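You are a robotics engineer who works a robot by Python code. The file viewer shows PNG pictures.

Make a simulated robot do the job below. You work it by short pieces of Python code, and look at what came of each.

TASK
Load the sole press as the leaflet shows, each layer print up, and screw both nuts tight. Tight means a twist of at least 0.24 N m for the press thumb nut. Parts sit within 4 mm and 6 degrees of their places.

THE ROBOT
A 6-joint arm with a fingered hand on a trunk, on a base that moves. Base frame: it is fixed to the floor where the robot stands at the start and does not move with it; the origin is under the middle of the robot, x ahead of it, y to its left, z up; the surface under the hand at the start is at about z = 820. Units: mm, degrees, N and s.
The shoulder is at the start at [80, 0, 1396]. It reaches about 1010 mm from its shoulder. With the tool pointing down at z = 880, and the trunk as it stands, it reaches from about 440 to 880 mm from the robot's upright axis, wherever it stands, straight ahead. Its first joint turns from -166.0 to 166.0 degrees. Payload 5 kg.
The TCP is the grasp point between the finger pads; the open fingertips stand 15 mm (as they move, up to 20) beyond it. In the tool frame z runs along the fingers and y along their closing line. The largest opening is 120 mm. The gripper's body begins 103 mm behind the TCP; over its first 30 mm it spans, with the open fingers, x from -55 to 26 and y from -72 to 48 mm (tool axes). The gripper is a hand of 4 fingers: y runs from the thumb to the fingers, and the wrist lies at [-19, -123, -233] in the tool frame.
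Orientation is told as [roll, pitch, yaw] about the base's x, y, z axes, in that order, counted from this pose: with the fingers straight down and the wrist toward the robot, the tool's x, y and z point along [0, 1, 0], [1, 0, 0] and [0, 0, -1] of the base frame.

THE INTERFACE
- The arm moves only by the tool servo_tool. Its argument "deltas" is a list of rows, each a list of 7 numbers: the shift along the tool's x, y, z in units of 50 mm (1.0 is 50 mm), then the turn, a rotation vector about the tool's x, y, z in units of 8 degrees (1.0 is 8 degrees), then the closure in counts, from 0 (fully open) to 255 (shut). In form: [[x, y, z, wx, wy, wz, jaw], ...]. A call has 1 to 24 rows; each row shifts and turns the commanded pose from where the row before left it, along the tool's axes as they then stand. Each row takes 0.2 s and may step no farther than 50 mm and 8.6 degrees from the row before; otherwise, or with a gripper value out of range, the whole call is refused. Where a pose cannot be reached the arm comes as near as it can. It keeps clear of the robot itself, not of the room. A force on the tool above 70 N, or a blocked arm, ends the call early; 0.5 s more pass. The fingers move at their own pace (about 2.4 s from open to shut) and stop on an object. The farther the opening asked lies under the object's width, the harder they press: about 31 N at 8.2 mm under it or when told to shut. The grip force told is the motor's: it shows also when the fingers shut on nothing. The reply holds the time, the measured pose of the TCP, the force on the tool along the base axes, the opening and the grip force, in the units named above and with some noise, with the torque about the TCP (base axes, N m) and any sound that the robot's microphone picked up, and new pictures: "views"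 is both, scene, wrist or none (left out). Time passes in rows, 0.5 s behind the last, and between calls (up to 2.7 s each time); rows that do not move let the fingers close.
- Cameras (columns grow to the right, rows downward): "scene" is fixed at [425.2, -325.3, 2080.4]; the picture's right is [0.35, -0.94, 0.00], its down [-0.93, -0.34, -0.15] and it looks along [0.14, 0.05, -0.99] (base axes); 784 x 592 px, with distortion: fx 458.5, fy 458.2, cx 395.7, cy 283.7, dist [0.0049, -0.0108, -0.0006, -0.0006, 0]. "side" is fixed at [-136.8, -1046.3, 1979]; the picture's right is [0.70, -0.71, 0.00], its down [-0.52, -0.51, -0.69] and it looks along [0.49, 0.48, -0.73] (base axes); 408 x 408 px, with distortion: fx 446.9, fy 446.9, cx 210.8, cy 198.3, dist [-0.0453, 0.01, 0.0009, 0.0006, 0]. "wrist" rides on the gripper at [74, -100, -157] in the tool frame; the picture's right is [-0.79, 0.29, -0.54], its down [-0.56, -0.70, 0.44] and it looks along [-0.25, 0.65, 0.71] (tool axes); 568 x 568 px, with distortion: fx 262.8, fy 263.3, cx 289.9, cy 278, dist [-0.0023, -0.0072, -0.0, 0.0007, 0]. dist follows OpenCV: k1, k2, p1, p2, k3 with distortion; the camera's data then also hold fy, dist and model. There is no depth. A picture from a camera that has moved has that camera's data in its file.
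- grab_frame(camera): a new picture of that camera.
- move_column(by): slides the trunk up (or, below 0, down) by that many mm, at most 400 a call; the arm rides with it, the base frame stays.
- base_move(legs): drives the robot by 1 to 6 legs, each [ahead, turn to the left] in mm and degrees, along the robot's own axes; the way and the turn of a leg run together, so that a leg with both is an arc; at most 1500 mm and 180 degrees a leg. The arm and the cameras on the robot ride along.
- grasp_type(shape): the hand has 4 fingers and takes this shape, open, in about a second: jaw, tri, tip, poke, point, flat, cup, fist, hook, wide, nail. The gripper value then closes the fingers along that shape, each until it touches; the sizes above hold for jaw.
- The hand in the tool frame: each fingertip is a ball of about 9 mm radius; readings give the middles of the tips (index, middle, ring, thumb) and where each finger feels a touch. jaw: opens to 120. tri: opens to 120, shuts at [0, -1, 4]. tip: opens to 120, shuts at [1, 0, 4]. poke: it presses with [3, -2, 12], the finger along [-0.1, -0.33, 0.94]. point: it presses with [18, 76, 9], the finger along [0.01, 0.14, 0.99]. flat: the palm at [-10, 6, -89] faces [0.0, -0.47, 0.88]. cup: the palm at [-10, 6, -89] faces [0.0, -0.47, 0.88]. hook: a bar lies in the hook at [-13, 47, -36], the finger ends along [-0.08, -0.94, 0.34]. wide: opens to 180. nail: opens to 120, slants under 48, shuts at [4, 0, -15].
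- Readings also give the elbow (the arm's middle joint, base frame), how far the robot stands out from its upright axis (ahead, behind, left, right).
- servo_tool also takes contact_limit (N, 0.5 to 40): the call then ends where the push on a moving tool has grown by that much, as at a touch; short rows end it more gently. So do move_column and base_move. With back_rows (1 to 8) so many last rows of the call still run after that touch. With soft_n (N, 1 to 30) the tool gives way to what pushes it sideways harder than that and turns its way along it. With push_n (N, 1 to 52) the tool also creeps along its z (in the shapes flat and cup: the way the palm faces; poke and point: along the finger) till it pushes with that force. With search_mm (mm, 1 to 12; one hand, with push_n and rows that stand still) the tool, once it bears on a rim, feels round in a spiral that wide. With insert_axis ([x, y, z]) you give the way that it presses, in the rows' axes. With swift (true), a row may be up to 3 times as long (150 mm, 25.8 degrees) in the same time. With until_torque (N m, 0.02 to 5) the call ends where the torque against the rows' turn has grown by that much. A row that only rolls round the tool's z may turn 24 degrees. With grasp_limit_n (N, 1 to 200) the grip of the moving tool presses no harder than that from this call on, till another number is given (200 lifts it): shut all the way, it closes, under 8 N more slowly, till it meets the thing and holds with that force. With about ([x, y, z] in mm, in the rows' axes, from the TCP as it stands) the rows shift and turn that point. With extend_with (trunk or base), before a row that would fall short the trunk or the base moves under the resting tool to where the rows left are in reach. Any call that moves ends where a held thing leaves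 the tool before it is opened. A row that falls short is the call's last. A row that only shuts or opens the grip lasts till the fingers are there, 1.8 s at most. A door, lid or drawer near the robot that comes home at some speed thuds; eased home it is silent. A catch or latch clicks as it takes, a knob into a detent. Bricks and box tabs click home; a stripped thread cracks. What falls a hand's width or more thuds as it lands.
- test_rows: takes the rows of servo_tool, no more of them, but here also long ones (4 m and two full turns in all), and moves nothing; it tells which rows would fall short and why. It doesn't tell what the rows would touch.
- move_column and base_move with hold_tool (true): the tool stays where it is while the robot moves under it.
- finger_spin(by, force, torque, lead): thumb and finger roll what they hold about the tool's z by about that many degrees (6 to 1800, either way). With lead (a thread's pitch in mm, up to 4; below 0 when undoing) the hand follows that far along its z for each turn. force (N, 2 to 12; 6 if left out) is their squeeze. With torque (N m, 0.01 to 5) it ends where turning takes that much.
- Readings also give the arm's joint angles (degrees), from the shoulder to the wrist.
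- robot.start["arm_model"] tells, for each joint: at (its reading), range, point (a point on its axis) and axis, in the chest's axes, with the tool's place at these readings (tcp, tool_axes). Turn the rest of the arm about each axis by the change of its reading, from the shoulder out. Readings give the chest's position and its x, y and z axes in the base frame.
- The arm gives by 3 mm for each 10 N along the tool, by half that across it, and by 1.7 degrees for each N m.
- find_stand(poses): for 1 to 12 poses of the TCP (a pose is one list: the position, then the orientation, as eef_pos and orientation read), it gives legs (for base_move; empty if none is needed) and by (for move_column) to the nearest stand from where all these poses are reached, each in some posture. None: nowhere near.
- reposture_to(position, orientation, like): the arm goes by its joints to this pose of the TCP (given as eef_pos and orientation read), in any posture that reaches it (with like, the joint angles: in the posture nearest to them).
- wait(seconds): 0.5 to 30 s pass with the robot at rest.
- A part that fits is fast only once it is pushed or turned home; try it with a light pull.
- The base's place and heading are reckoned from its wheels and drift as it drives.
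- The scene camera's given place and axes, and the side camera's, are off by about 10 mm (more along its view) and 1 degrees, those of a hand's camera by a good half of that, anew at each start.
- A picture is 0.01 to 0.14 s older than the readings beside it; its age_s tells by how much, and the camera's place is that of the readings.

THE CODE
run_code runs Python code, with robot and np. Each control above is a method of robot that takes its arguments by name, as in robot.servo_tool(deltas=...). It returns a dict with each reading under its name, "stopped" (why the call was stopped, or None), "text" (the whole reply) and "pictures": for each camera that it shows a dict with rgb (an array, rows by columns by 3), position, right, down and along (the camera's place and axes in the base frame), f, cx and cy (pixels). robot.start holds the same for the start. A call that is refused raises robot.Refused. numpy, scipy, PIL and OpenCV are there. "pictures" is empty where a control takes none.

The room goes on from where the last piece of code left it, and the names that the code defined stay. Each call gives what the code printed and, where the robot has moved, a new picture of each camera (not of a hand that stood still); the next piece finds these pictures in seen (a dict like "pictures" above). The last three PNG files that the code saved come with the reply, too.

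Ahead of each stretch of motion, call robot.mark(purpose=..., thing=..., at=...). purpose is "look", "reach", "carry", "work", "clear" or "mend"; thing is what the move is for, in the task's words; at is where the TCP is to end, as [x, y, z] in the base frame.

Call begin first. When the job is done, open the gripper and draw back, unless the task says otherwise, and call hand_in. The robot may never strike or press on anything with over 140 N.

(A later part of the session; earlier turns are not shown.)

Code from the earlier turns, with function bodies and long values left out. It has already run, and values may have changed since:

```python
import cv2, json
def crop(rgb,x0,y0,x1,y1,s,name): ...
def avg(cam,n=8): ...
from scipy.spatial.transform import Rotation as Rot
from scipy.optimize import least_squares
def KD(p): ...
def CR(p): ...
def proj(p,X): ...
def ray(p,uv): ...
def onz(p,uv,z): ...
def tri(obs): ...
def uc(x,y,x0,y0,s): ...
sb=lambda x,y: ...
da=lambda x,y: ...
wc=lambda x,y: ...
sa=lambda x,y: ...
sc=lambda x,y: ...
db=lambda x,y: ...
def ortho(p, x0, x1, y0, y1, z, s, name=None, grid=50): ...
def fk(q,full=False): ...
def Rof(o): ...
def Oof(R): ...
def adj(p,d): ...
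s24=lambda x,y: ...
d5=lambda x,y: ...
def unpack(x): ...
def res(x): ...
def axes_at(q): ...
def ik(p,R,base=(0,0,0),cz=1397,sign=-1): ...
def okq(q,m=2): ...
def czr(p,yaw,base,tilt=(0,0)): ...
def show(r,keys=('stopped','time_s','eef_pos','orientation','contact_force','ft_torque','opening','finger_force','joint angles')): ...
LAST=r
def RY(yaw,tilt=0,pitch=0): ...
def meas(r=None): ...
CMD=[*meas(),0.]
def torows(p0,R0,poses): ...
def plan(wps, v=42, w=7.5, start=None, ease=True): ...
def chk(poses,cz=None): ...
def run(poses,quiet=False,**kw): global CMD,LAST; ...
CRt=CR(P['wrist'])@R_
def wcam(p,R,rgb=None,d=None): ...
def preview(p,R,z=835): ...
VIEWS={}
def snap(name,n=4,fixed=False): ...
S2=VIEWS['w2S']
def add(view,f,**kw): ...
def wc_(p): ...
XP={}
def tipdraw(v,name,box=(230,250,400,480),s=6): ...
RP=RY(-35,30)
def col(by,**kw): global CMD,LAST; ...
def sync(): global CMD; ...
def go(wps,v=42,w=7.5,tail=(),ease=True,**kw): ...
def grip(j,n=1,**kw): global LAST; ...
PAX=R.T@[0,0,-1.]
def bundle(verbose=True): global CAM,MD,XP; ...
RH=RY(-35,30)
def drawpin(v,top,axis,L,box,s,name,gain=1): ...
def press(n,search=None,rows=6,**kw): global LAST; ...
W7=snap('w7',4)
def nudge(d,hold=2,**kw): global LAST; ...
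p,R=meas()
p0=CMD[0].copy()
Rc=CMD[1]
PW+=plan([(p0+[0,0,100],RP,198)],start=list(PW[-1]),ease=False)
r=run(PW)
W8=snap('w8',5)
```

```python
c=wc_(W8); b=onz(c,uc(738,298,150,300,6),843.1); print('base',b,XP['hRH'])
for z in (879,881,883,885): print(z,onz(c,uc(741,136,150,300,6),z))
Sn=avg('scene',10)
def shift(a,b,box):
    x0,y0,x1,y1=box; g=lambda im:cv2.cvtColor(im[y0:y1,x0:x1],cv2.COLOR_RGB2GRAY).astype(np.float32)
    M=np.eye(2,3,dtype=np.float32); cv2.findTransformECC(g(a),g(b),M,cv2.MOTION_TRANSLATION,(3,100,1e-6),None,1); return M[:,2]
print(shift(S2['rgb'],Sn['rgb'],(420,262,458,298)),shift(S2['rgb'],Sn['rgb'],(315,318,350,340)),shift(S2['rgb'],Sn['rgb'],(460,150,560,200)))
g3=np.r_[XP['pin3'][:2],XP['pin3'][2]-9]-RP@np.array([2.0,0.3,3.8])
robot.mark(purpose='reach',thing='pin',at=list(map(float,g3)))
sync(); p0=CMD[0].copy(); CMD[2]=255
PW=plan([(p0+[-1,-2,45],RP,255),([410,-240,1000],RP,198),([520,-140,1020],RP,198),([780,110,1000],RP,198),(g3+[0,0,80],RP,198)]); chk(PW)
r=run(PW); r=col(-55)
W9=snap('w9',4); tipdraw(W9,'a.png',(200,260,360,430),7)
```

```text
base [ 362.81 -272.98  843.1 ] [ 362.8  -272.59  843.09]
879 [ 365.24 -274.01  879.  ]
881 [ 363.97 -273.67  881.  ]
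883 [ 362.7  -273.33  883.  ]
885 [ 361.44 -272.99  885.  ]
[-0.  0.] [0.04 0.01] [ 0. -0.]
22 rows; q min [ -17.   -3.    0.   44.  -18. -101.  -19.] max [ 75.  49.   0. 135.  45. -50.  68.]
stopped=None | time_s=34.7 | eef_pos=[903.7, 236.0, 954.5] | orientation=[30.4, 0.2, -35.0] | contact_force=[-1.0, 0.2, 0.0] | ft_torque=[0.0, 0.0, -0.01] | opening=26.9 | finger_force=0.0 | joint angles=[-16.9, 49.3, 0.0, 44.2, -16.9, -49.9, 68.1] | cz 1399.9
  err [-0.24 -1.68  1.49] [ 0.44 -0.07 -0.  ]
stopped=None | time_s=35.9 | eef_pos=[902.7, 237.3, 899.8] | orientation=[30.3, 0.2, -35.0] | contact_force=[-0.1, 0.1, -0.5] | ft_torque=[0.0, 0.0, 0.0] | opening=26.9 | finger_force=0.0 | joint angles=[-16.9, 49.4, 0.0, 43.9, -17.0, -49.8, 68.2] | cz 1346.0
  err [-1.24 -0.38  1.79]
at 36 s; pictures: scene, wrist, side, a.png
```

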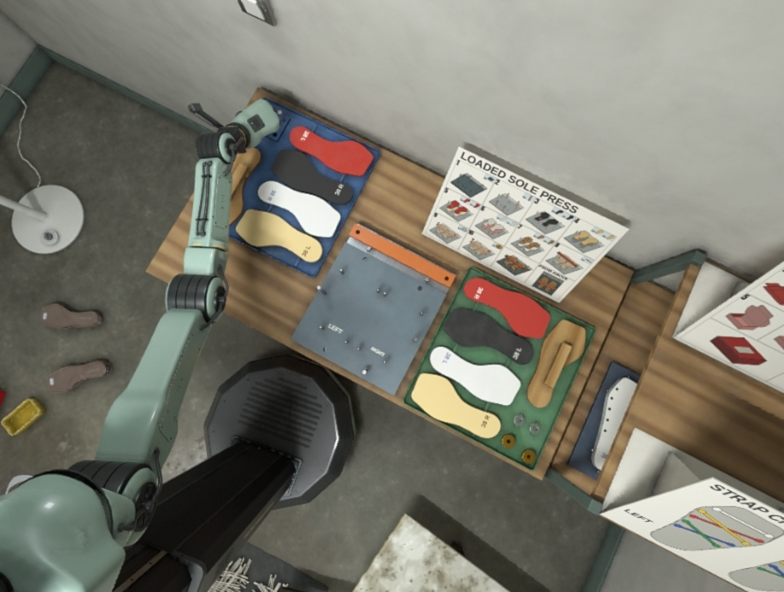

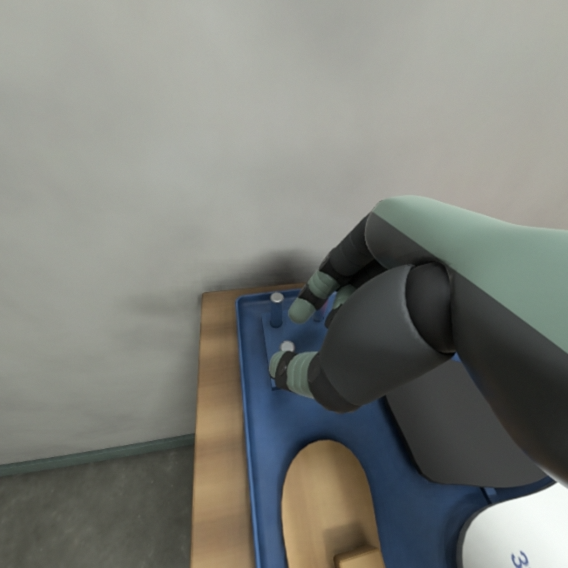

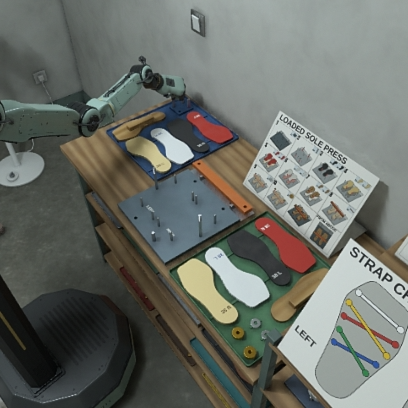

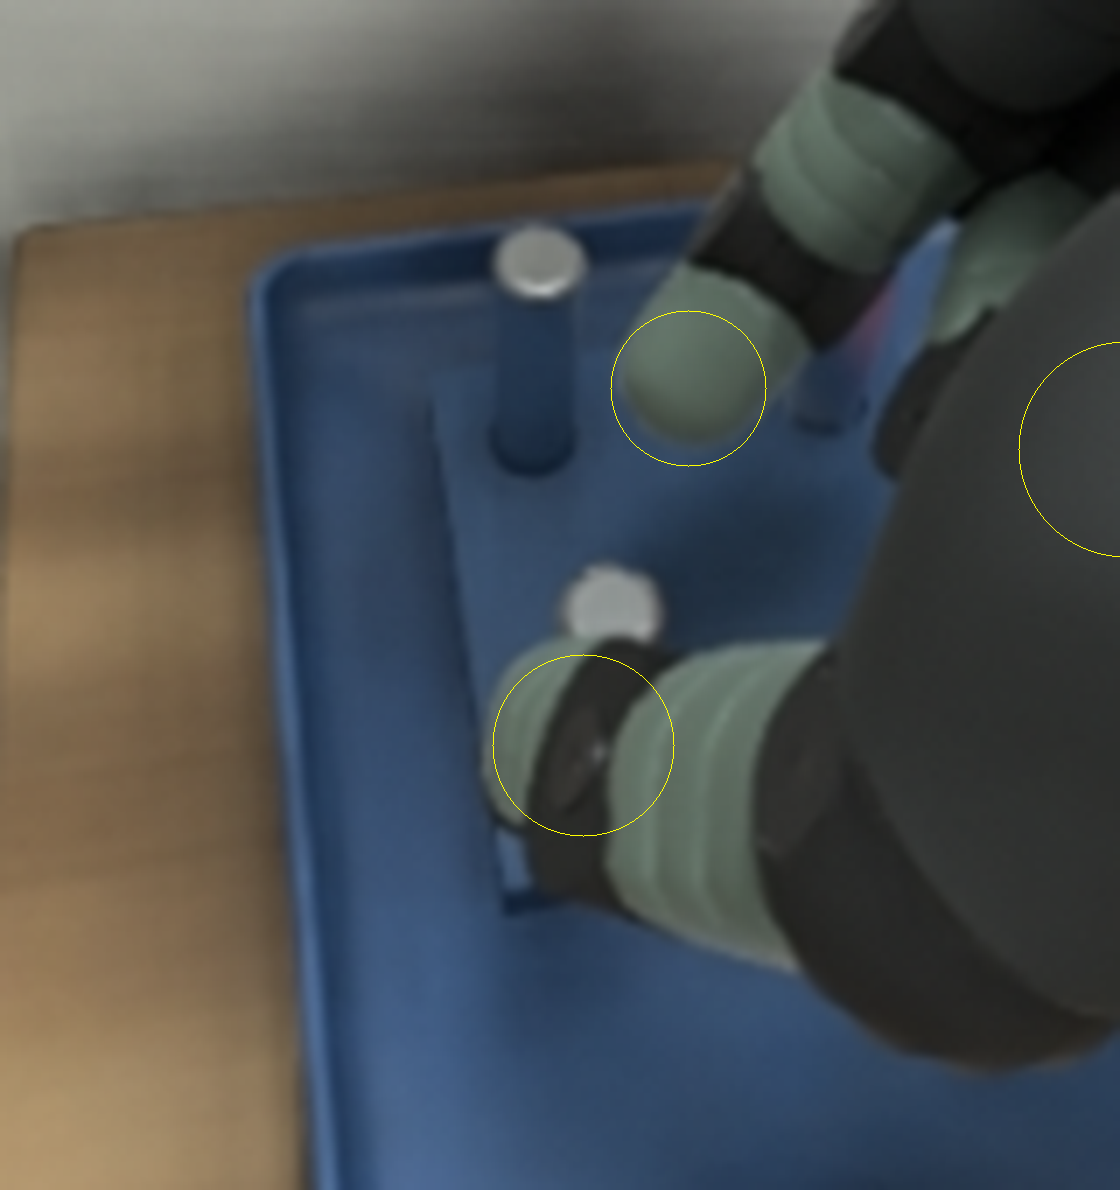

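```python
cts=[]
for k,v in VIEWS.items():
    if 'eef' in v:
        Rc=CR(v).T@CRt; cts.append(Rc.T@(v['position']-v['eef'])); print(k,cts[-1],np.degrees(Rot.from_matrix(Rc@v['R'].T).as_rotvec()))
print(np.mean(cts,0),np.std(cts,0))
c=wc_(W9); print(onz(c,uc(611,607,200,260,7),XP['pin3'][2]),XP['pin3'],onz(c,uc(540,260,200,260,7),XP['pin1'][2]),XP['pin1'])
```

```text
w2 [  74.41  -99.24 -157.51] [-0.07 -0.11  0.06]
w0 [  73.1 -100.5 -157.2] [0. 0. 0.]
w3 [  73.04  -99.86 -157.6 ] [-0.07  0.   -0.08]
w4 [  74.37 -100.86 -158.72] [-0.01  0.07  0.08]
w5 [  73.53  -99.48 -158.78] [-0.01  0.04  0.04]
w6 [  73.95 -100.72 -157.32] [-0.05 -0.17  0.03]
w6b [  73.95 -100.72 -157.32] [-0.05 -0.17  0.03]
w7 [  73.97  -98.78 -158.65] [-0.07  0.03 -0.03]
t [  73.55 -100.6  -156.73] [-0.03 -0.06  0.07]
w8 [  73.78  -99.28 -156.61] [0.05 0.05 0.04]
w9 [  74.47  -98.73 -158.41] [-0.01 -0.05  0.01]
[  73.83  -99.89 -157.71] [0.47 0.78 0.76]
[906.82 240.71 879.72] [906.27 240.48 879.72] [956.31 234.79 879.77] [955.81 234.46 879.77]
at 36 s; pictures: none, as the robot has not moved
```

```python
CT=np.array([73.85,-99.9,-157.45]); CRt=CRt@Rot.from_rotvec(np.radians(RP.T@[-.03,-.02,.02])).as_matrix()
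def campose(v):
    R=CR(v).T@CRt; return np.array(v['position'])-R@CT,R
def meas(r=None): return campose(robot.grab_frame(camera='wrist')['pictures']['wrist'])
for k,v in VIEWS.items():
    if 'eef' in v: v['eef'],v['R']=campose(v)
_snap=snap
def snap(name,n=4,fixed=False):
    v=_snap(name,n,fixed); v['eef'],v['R']=campose(v); return v
pin3=np.r_[(XP['pin3'][:2]+[906.8,240.7])/2,879.7]
g3=pin3-[0,0,10]-RP@np.array([1.2,0.3,3.8])
r=go([(g3,RP,198)],v=18)
if not r['stopped'] and np.linalg.norm(r['contact_force'])<3:
    r=grip(255); PG=meas(); WG=snap('g3',3)
    print('axis in tool',PG[1].T@(pin3-[0,0,10]-PG[0]))
    TIPB=PG[1].T@(pin3-[0,0,52]-PG[0]); tg=np.r_[XP['hLH'][:2],XP['hLH'][2]+42]-RH@TIPB
    robot.mark(purpose='carry',thing='pin',at=list(map(float,tg-[0,0,54])))
    r=col(55); print(r['fingertips'],r['touch'])
    W10=snap('w10',4); crop(np.clip(W10['rgb']*1.4,0,255).astype(np.uint8),260,315,320,390,12,'a.png')
```

```text
stopped=None | time_s=37.0 | eef_pos=[905.0, 238.4, 870.9] | orientation=[30.0, -0.2, -35.0] | contact_force=[-0.2, -0.3, 0.7] | ft_torque=[-0.01, 0.0, 0.0] | opening=26.9 | finger_force=0.1 | joint angles=[-17.1, 50.9, 0.0, 36.0, -19.6, -43.8, 71.2] | cz 1346.0
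  err [ 0.17 -1.56 -1.55] [-0.16 -0.12 -0.01]
stopped=None | time_s=38.7 | eef_pos=[904.8, 238.9, 870.9] | orientation=[30.0, -0.1, -35.0] | contact_force=[-0.6, 0.5, 0.2] | ft_torque=[0.01, 0.02, 0.01] | opening=7.1 | finger_force=30.9 | joint angles=[-17.2, 50.8, 0.0, 36.1, -19.6, -43.8, 71.2] | cz 1346.0
  tips [[2.4, 10.0, 4.2], [-11.2, -4.4, -62.6], [-33.1, -7.9, -71.2], [-1.4, -13.3, 2.3]] {'touch': [[1.9, 5.0, 3.5], None, None, [-1.1, -5.8, 2.6]]}
axis in tool [ 2.78 -0.23  2.96]
stopped=None | time_s=39.9 | eef_pos=[904.5, 238.5, 924.9] | orientation=[30.0, -0.1, -35.0] | contact_force=[0.8, -0.6, -0.6] | ft_torque=[0.0, -0.02, -0.04] | opening=7.0 | finger_force=31.1 | joint angles=[-17.2, 50.9, 0.0, 35.8, -19.7, -43.7, 71.3] | cz 1400.5
  err [ 1.14  0.25 -3.04]
[[1.8, 11.9, 3.8], [-10.5, -2.9, -69.4], [-33.6, -5.2, -78.5], [-1.7, -13.0, 2.9]] [[0.9, 5.4, 4.4], None, None, [0.2, -6.4, 3.4]]
at 40 s; pictures: scene, wrist, side, a.png
```

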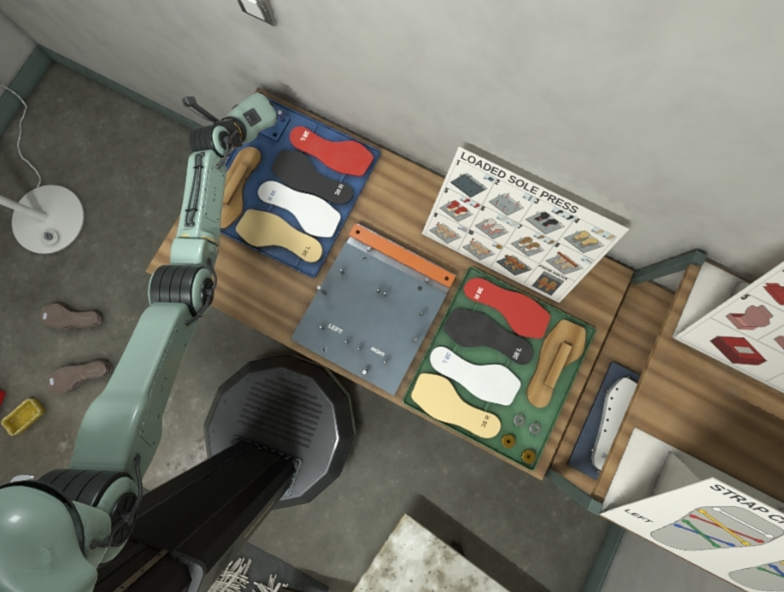

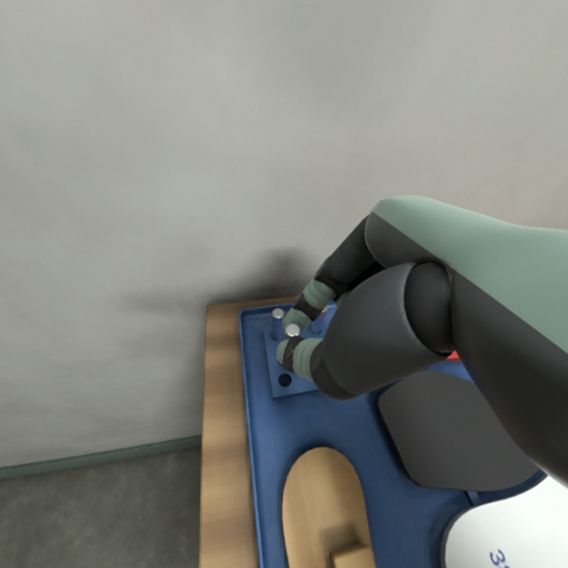

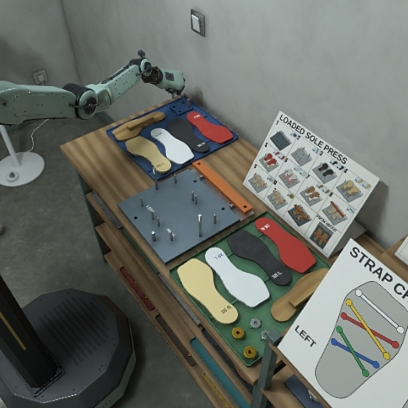

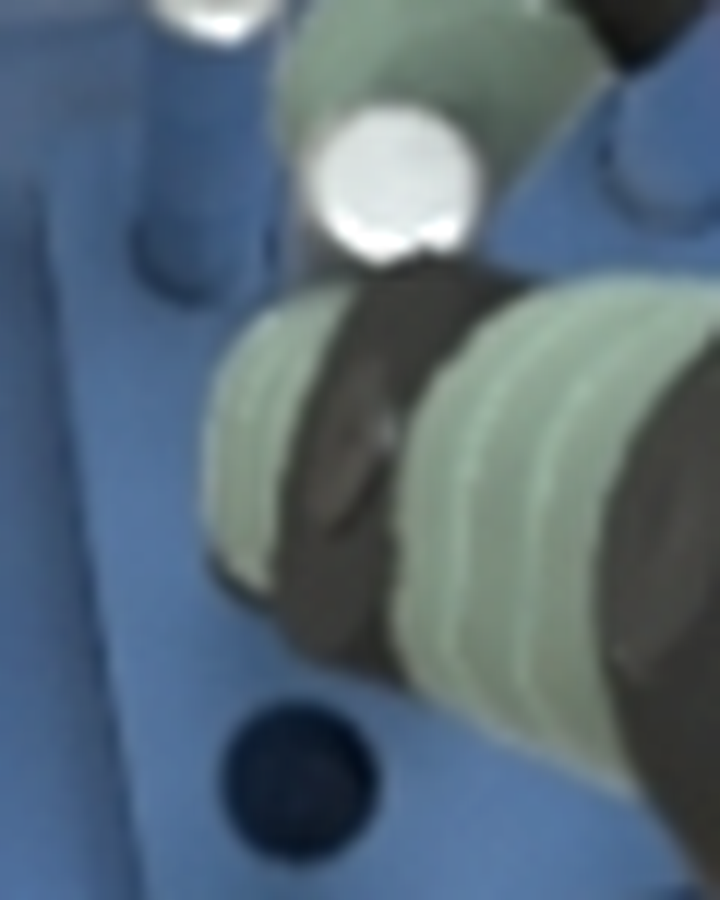

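```python
RH=RY(-31,30); tg=np.r_[XP['hLH'][:2],XP['hLH'][2]+30]-RH@TIPB
sync(); PW=plan([([770,150,985],RP,255),([520,-30,1005],RH,255),(tg+[16,14,42],RH,255),(tg,RH,255)]); chk(PW)
r=run(PW); print(r['fingertips'],r['touch'])
W11=snap('w11',12,True)
top=TIPB-52*PAX
drawpin(W11,top,[(PAX,(255,255,0))],52,(260,315,320,390),14,'a.png',1.5); crop(VIEWS['w11D']['rgb'],110,170,190,250,12,'b.png')
```

```text
18 rows; q min [-17. -17.   0.  49. -17. -93.  -9.] max [ 59.  45.   0. 141.  40. -50.  68.]
stopped=None | time_s=44.2 | eef_pos=[379.0, -159.2, 919.1] | orientation=[29.9, 0.3, -30.8] | contact_force=[0.0, -0.5, -0.6] | ft_torque=[-0.01, 0.01, 0.01] | opening=7.1 | finger_force=13.9 | joint angles=[59.0, -16.2, 0.0, 132.0, 39.3, -89.9, -8.6] | cz 1400.5
  err [ 0.48 -0.74  3.68] [-0.04  0.25  0.21]
[[1.8, 11.9, 3.8], [-10.5, -2.9, -69.4], [-33.6, -5.2, -78.5], [4.5, -13.6, 2.5]] [[2.7, 6.0, 3.9], None, None, [5.2, -5.5, 4.0]]
at 44 s; pictures: scene, wrist, side, a.png, b.png
```

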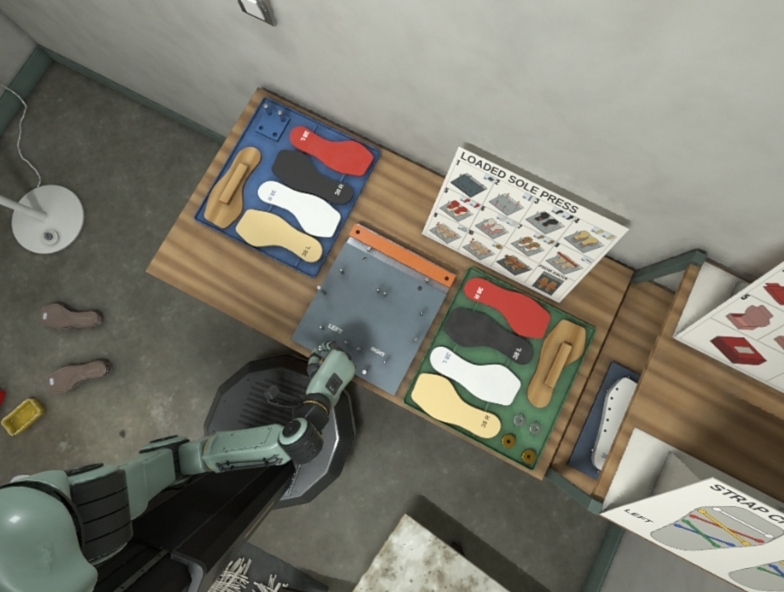

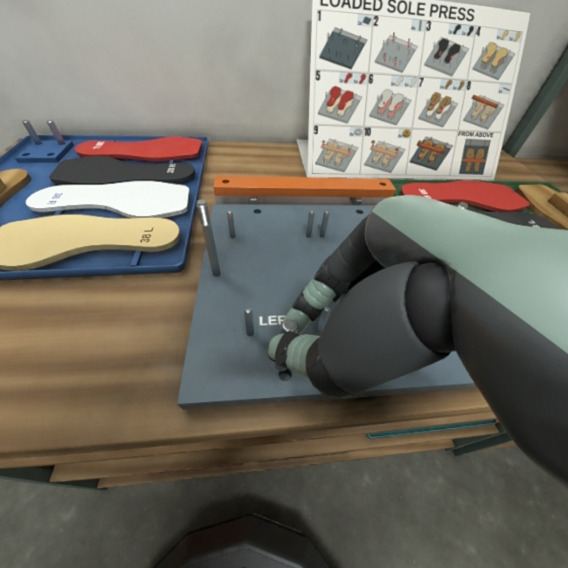

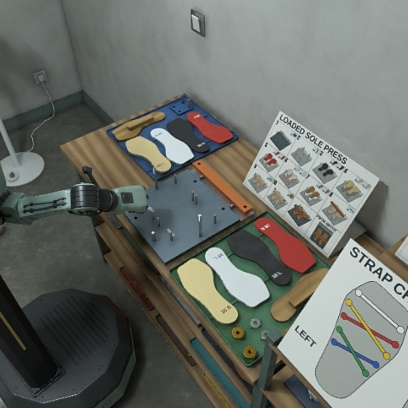

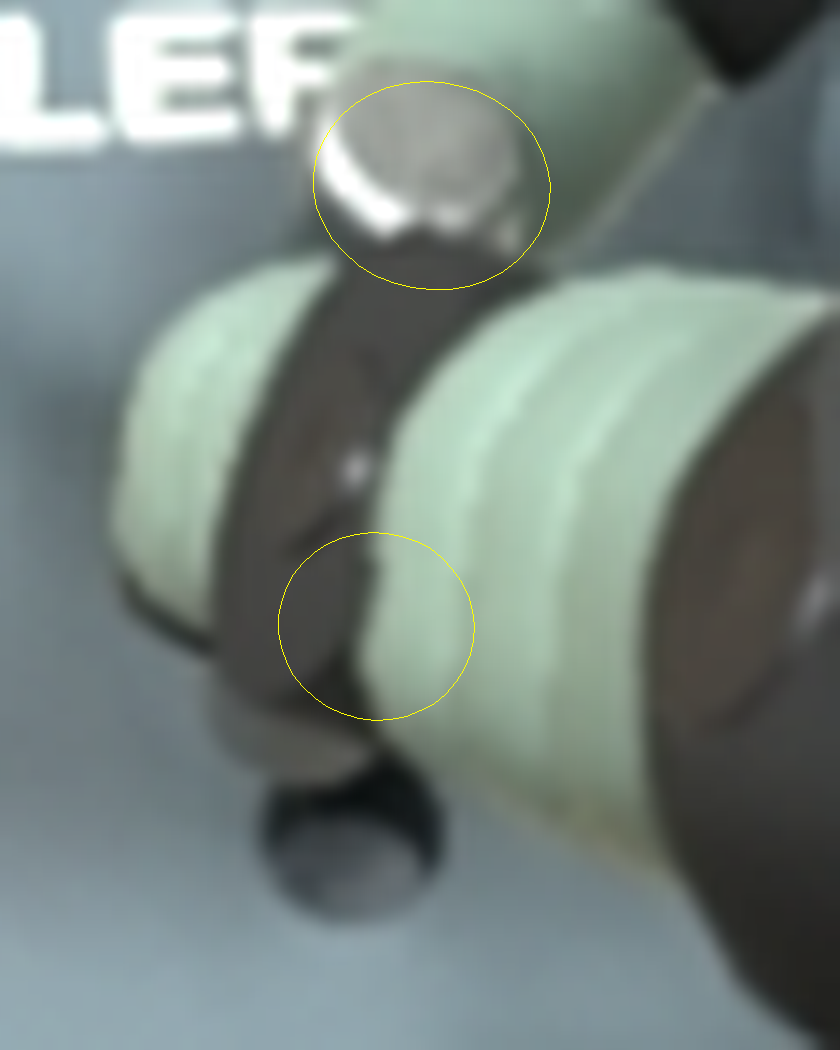

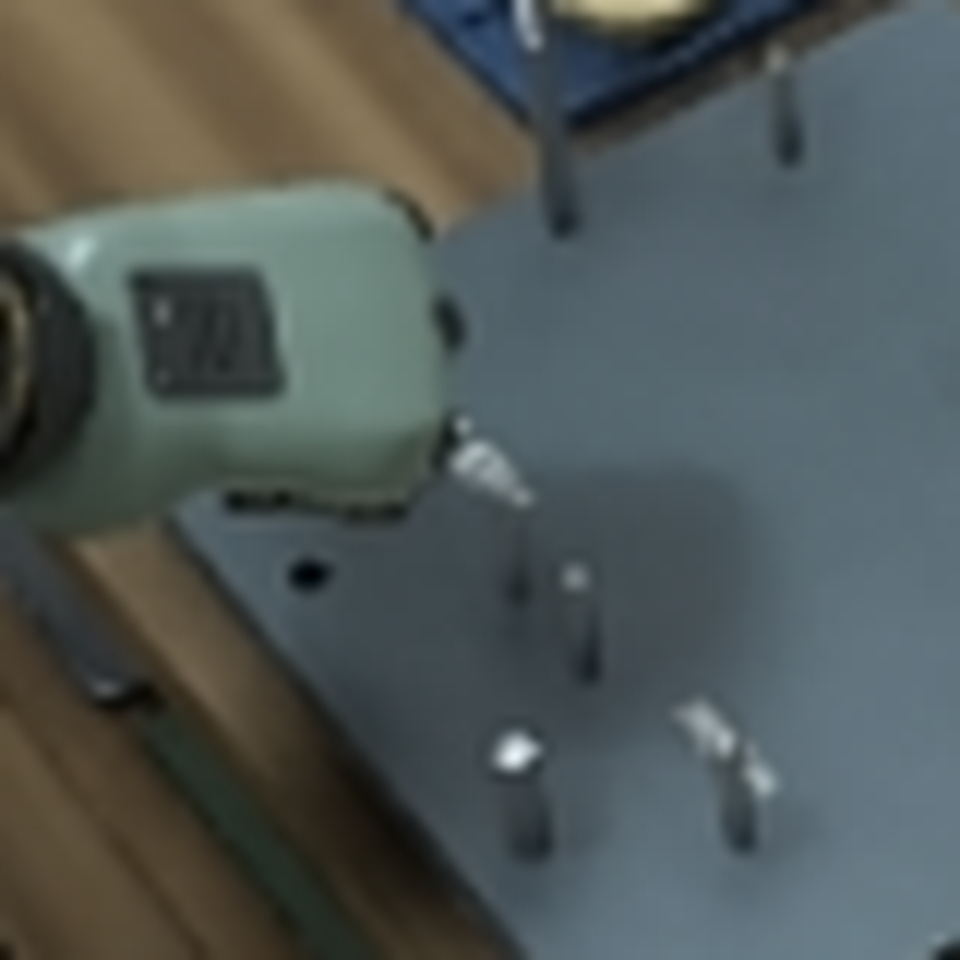

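```python
def pinaxis(v,uvt,uvb,pinch,L=52):
    c=wc_(v); o=v['R'].T@(c['position']-v['eef']); dt=v['R'].T@ray(c,uvt); db_=v['R'].T@ray(c,uvb)
    def f(x):
        T=o+x[0]*dt; B=o+x[1]*db_; a=(B-T)/np.linalg.norm(B-T); e=pinch-T; return np.r_[(np.linalg.norm(B-T)-L)/.5,(e-(e@a)*a)/.6,(e@a-PD)/1.5]
    s=least_squares(f,[195,240]); T=o+s.x[0]*dt; B=o+s.x[1]*db_; print('res',s.fun,'pinch depth',(pinch-T)@(B-T)/L); return T,B
PD=11
T,B=pinaxis(W11,uc(422,143,260,315,14),uc(305,692,260,315,14),np.array([3.9,-.2,3.7]))
a=(B-T)/np.linalg.norm(B-T); aw=W11['R']@a; print(T,B,aw,np.degrees(np.arccos(-aw[2])))
drawpin(W11,T,[(a,(255,255,0))],52,(260,315,320,390),14,'a.png',1.5)
c=wc_(W11); print(onz(c,uc(352,832,260,315,14),843.1),XP['hLH'],'tip',W11['eef']+W11['R']@B)
```

```text
res [ 0.01 -0.25  0.11 -0.12 -0.16] pinch depth 10.7618952984382
[ 9.1  1.3 -5.6] [-15.3   -6.28  39.69] [-0.11  0.1  -0.99] 8.709806510455229
[ 381.39 -155.69  843.1 ] [ 380.98 -154.59  843.09] tip [ 377.53 -150.01  877.92]
at 44 s; pictures: a.png
```

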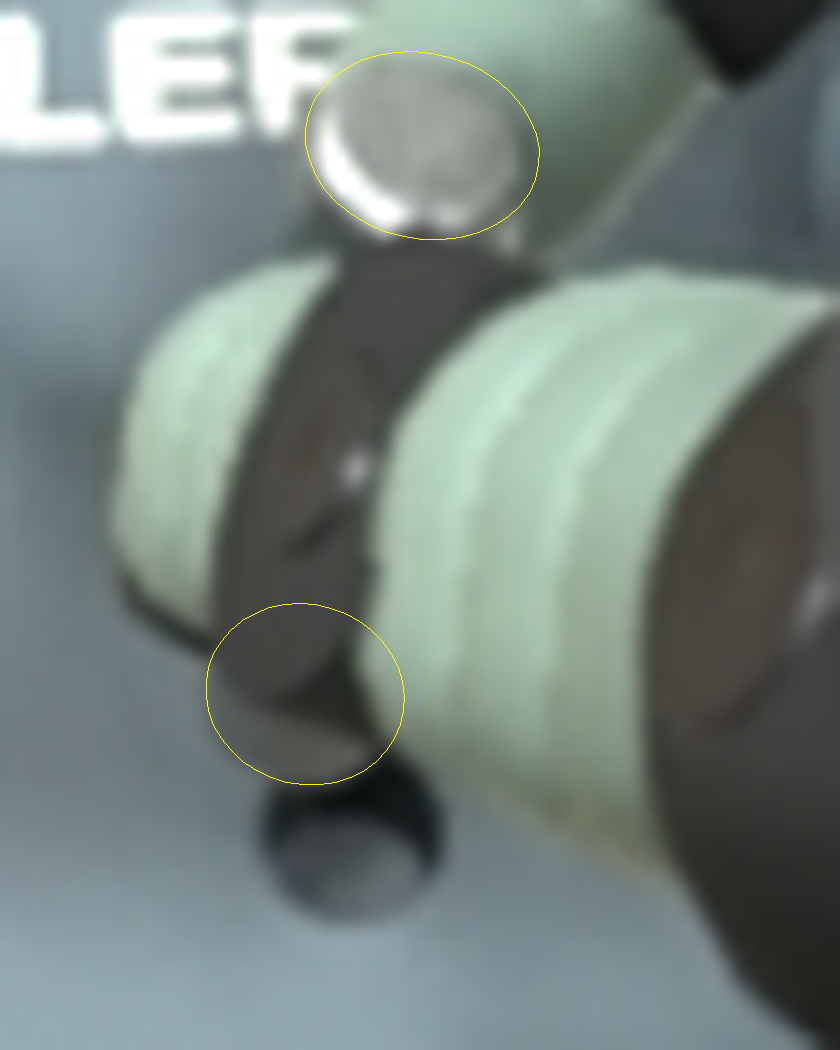

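```python
def upright(R,a):
    aw=R@a; ax=np.cross(aw,[0,0,-1.]); return Rot.from_rotvec(ax/np.linalg.norm(ax)*np.arccos(-aw[2])).as_matrix()@R
Ru=upright(W11['R'],a); hole=np.array([381.3,-155.4,843.1]); tg=hole+[0,0,7]-Ru@B
sync(); PW=plan([(tg,Ru,255)],v=14,w=4.5); chk(PW); r=run(PW); print(r['fingertips'],r['touch'])
W12=snap('w12',8); print('tip off',W12['eef']+W12['R']@B-hole)
drawpin(W12,T,[(a,(255,255,0))],52,(260,315,320,390),14,'a.png',1.5)
```

```text
4 rows; q min [ 60. -22.   0. 129.  40. -88. -22.] max [ 62. -17.   0. 132.  45. -78. -11.]
stopped=None | time_s=45.5 | eef_pos=[376.8, -159.3, 892.0] | orientation=[28.5, -8.3, -30.9] | contact_force=[-0.6, 0.2, -1.7] | ft_torque=[0.01, 0.02, -0.01] | opening=7.4 | finger_force=22.7 | joint angles=[61.8, -22.2, 0.0, 128.6, 44.5, -77.6, -21.4] | cz 1400.5
  err [-0.79  1.21 -0.2 ] [ 0.22 -0.1  -0.15]
[[2.1, 10.0, 4.6], [-11.0, -3.8, -69.6], [-33.7, -3.7, -78.1], [-2.3, -12.8, 3.5]] [[1.0, 5.4, 4.6], None, None, [0.3, -5.8, 3.1]]
tip off [-0.7   1.37  6.82]
at 45 s; pictures: scene, wrist, side, a.png
```

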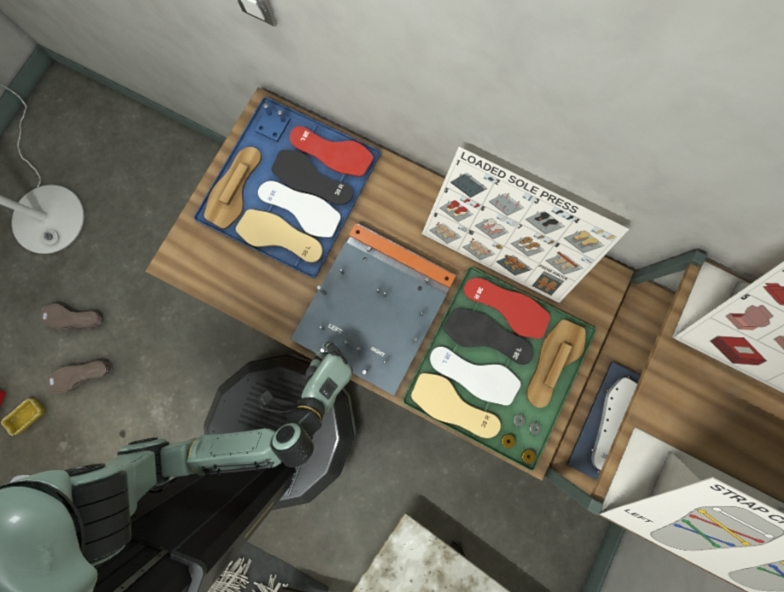

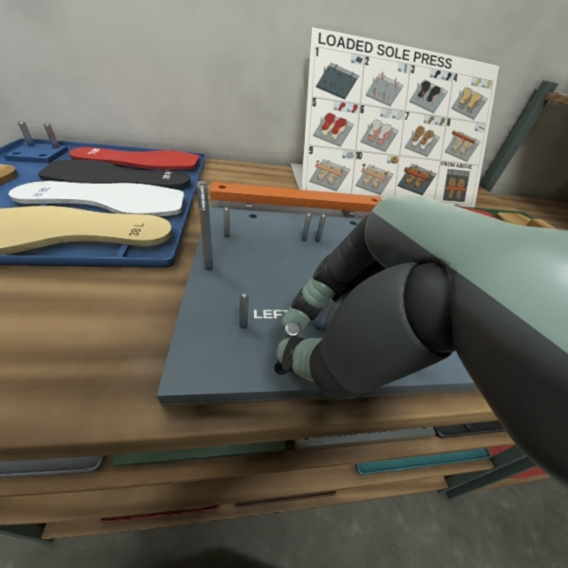

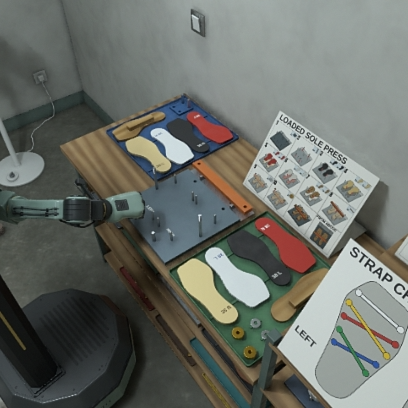

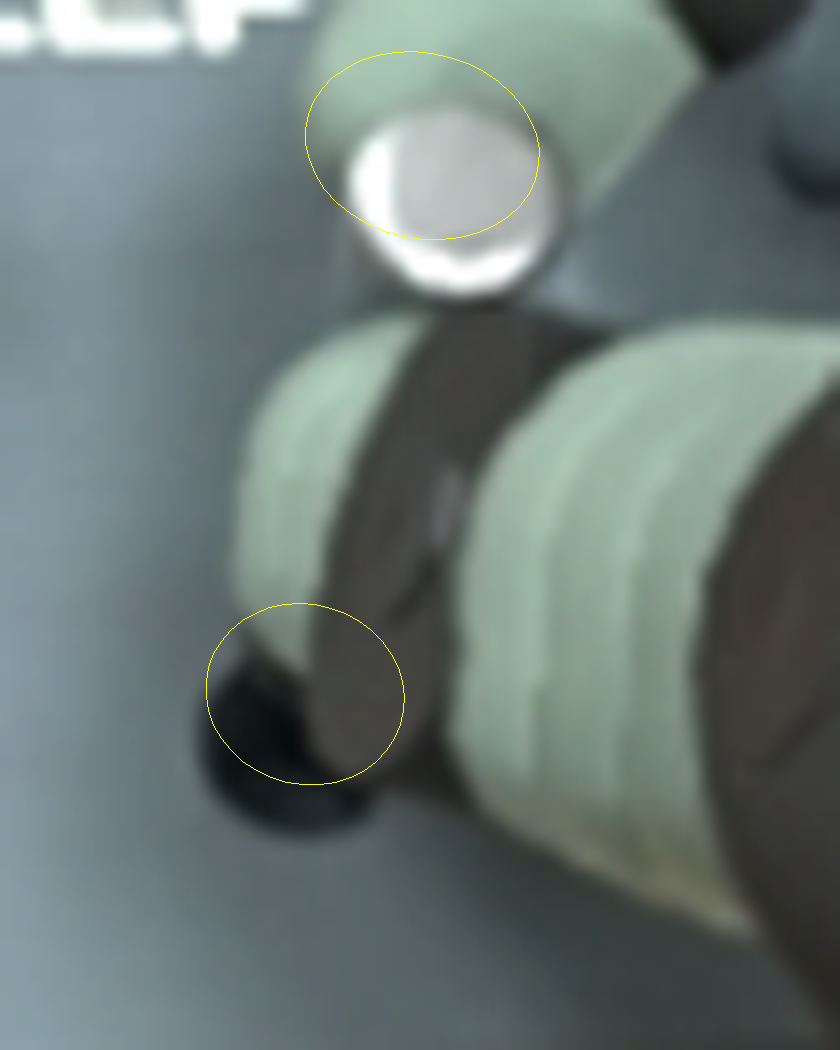

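```python
Sn=avg('scene',12); Dn=avg('side',12)
crop(Sn['rgb'],305,325,355,375,16,'a.png'); crop(Dn['rgb'],115,185,170,240,15,'b.png')
pin=np.array([0.4,-0.5,3.6]); a0=(TIPB-pin)/np.linalg.norm(TIPB-pin); T0p=TIPB-52*a0
print(TIPB,a0,PAX,W12['R']@a0)
drawpin(W12,T0p,[(a0,(255,255,0))],52,(260,315,320,390),14,'c.png',1.8)
for q in (TIPB,B): X=W12['eef']+W12['R']@q; print(X,(proj(CAM['S'],X)-[305,325]+.5)*16,(proj(CAM['D'],X)-[115,185]+.5)*15)
```

```text
[-18.19  -0.34  39.35] [-0.46  0.    0.89] [-0.5   0.    0.87] [ 0.14 -0.06 -0.99]
[ 384.38 -159.45  849.71] [360.19 382.27] [334.66 476.85]
[ 380.6  -154.03  849.92] [320.94 393.18] [306.27 472.52]
at 45 s; pictures: a.png, b.png, c.png
```

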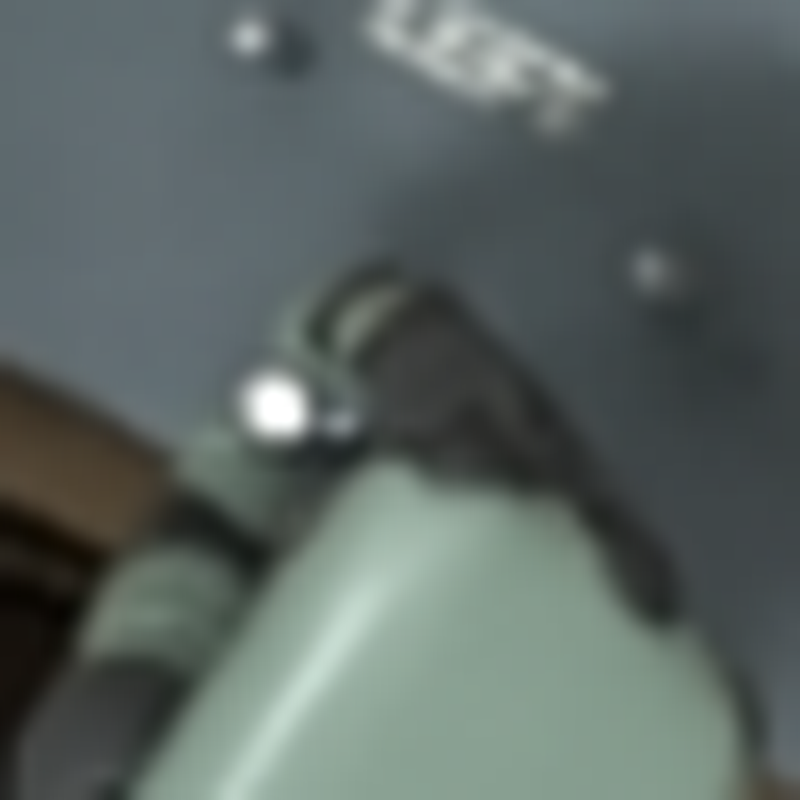

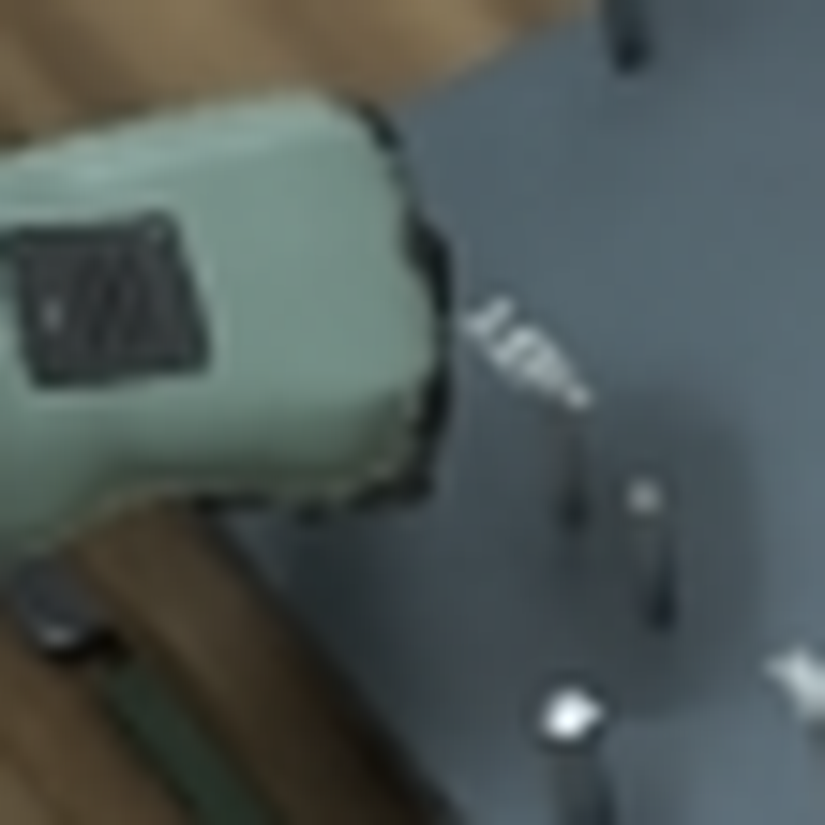

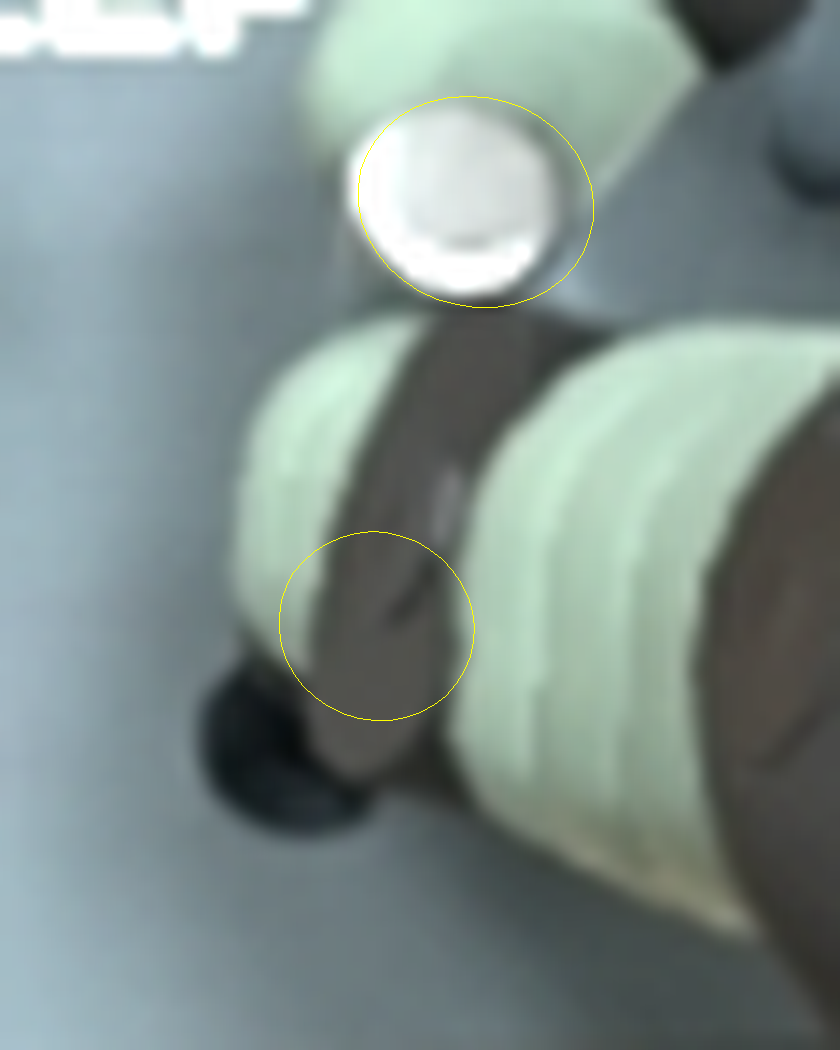

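```python
B2=TIPB+[0.5,-0.7,0.2]; a2_=(B2-np.array([0.9,-0.4,3.7])); a2_/=np.linalg.norm(a2_)
Ru=upright(W12['R'],a2_); tg=hole+[0,0,4]-Ru@B2
sync(); PW=plan([(tg,Ru,255)],v=14,w=3); chk(PW); r=run(PW,grasp_limit_n=14); print(r['fingertips'],r['touch'])
W13=snap('w13',8); print('tip off',W13['eef']+W13['R']@B2-hole)
drawpin(W13,B2-52*a2_,[(a2_,(255,255,0))],52,(260,315,320,390),12,'a.png',1.6)
```

```text
4 rows; q min [ 58. -22.   0. 129.  37. -84. -20.] max [ 61. -19.   0. 129.  43. -79. -13.]
stopped=None | time_s=46.6 | eef_pos=[380.4, -158.5, 889.0] | orientation=[27.4, -1.2, -30.9] | contact_force=[-0.1, 0.3, -0.4] | ft_torque=[0.0, 0.01, -0.01] | opening=7.7 | finger_force=14.2 | joint angles=[57.4, -18.9, 0.0, 129.1, 37.5, -83.0, -12.9] | cz 1400.5
  err [ 0.39 -0.86 -0.66] [-0.27 -0.21 -0.08]
[[3.3, 10.9, 4.6], [-11.0, -3.8, -69.6], [-33.7, -3.7, -78.1], [0.2, -14.0, 3.2]] [[2.2, 5.2, 3.5], None, None, [1.4, -6.6, 3.1]]
tip off [ 0.56 -1.07  3.33]
at 47 s; pictures: scene, wrist, side, a.png
```

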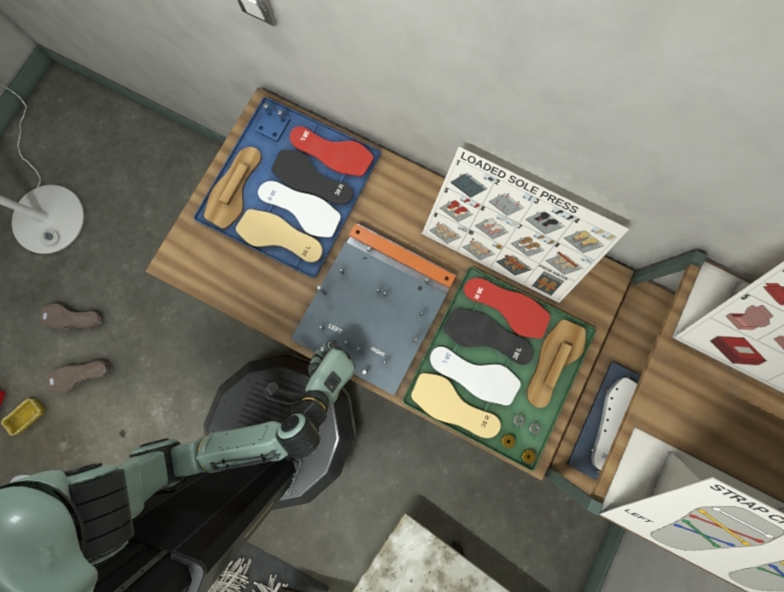

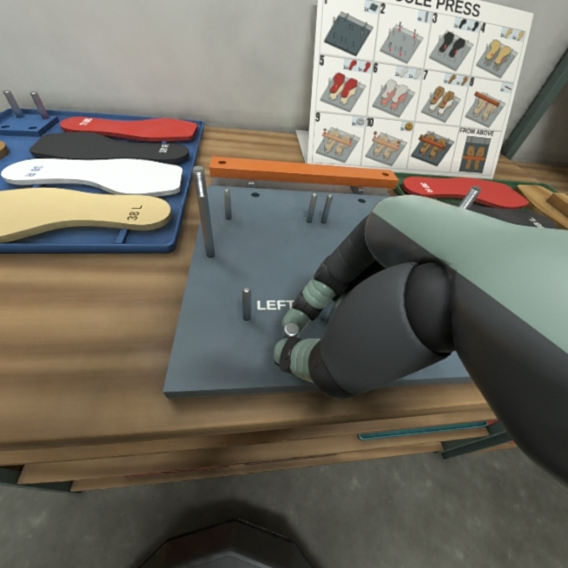

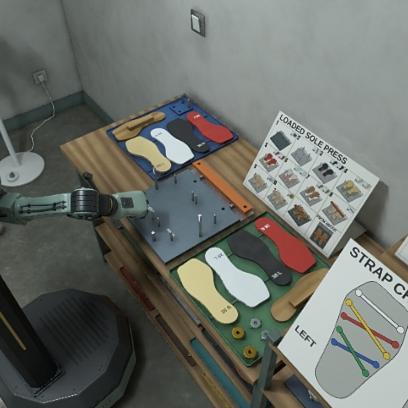

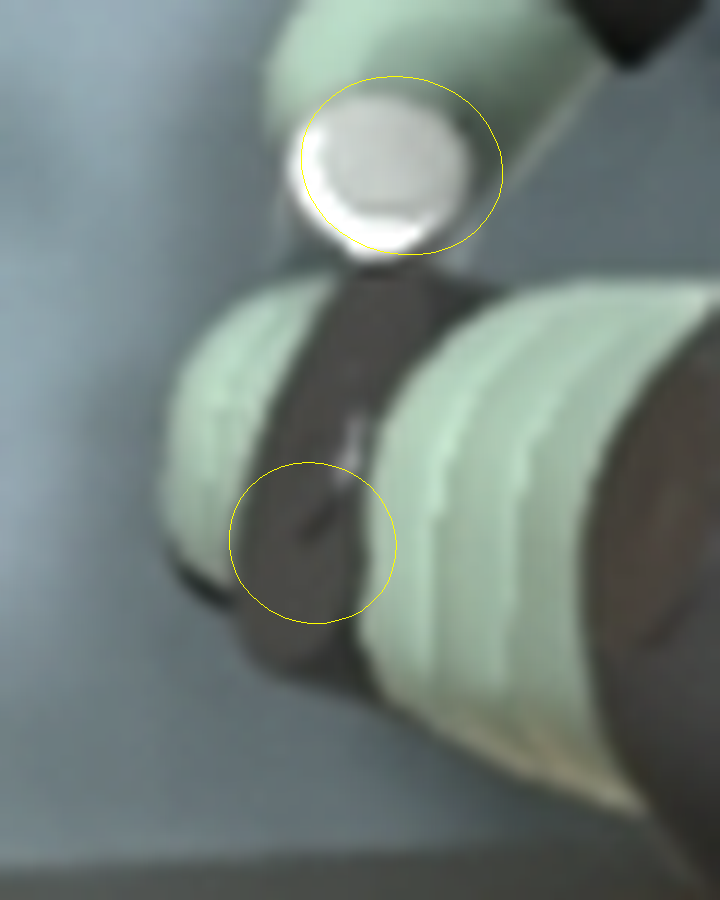

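```python
p,R=meas(); robot.mark(purpose='work',thing='pin',at=list(map(float,p-[0,0,15.5])))
r=press(10,5); print(r['text'][-420:])
W14=snap('w14',4); print('tip off',W14['eef']+W14['R']@B2-hole); drawpin(W14,B2-52*a2_,[(a2_,(255,255,0))],52,(260,315,320,390),12,'a.png',1.6)
```

```text
time_s: 64.5
eef_pos: [381.8, -156.8, 873.8]
orientation: [27.1, -1.1, -30.9]
contact_force: [-2.7, -2.0, 0.7]
mean force: [-0.06, -0.15, 4.49]
ft_torque: [-0.01, 0.02, 0.01]
opening: 8.8
finger_force: 13.8
shape: tip
fingertips: [[3.3, 10.9, 4.6], [-11.0, -3.8, -69.6], [-33.7, -3.7, -78.1], [-1.1, -13.8, 3.1]]
touch: [[2.5, 5.3, 3.6], -, -, [0.0, -6.9, 4.4]]

moved [  1.9    2.28 -15.96]
19.6, 0.0, 127.2, 36.9, -80.4, -13.8]
elbow: [25.0, 84.2, 1003.5]
joints allow a turn about the tool's z of: [10.0, -70.0]
the tool went since the first touch: [1.4, 3.2, 0.1]
trunk travel left (down, up): [-680.0, 160.0]
robot x, y, heading: [0.6, 0.3, 0.2]
stands out: [418.0, 296.0, 338.0, 338.0]
chest position: [0.4, -0.8, 1399.7]
chest axes: [[1.0, -0.0001, 0.0002], [0.0001, 1.0, 0.0003], [-0.0002, -0.0003, 1.0]]
tip off [  2.24   1.11 -12.64]
at 65 s; pictures: scene, wrist, side, a.png
```

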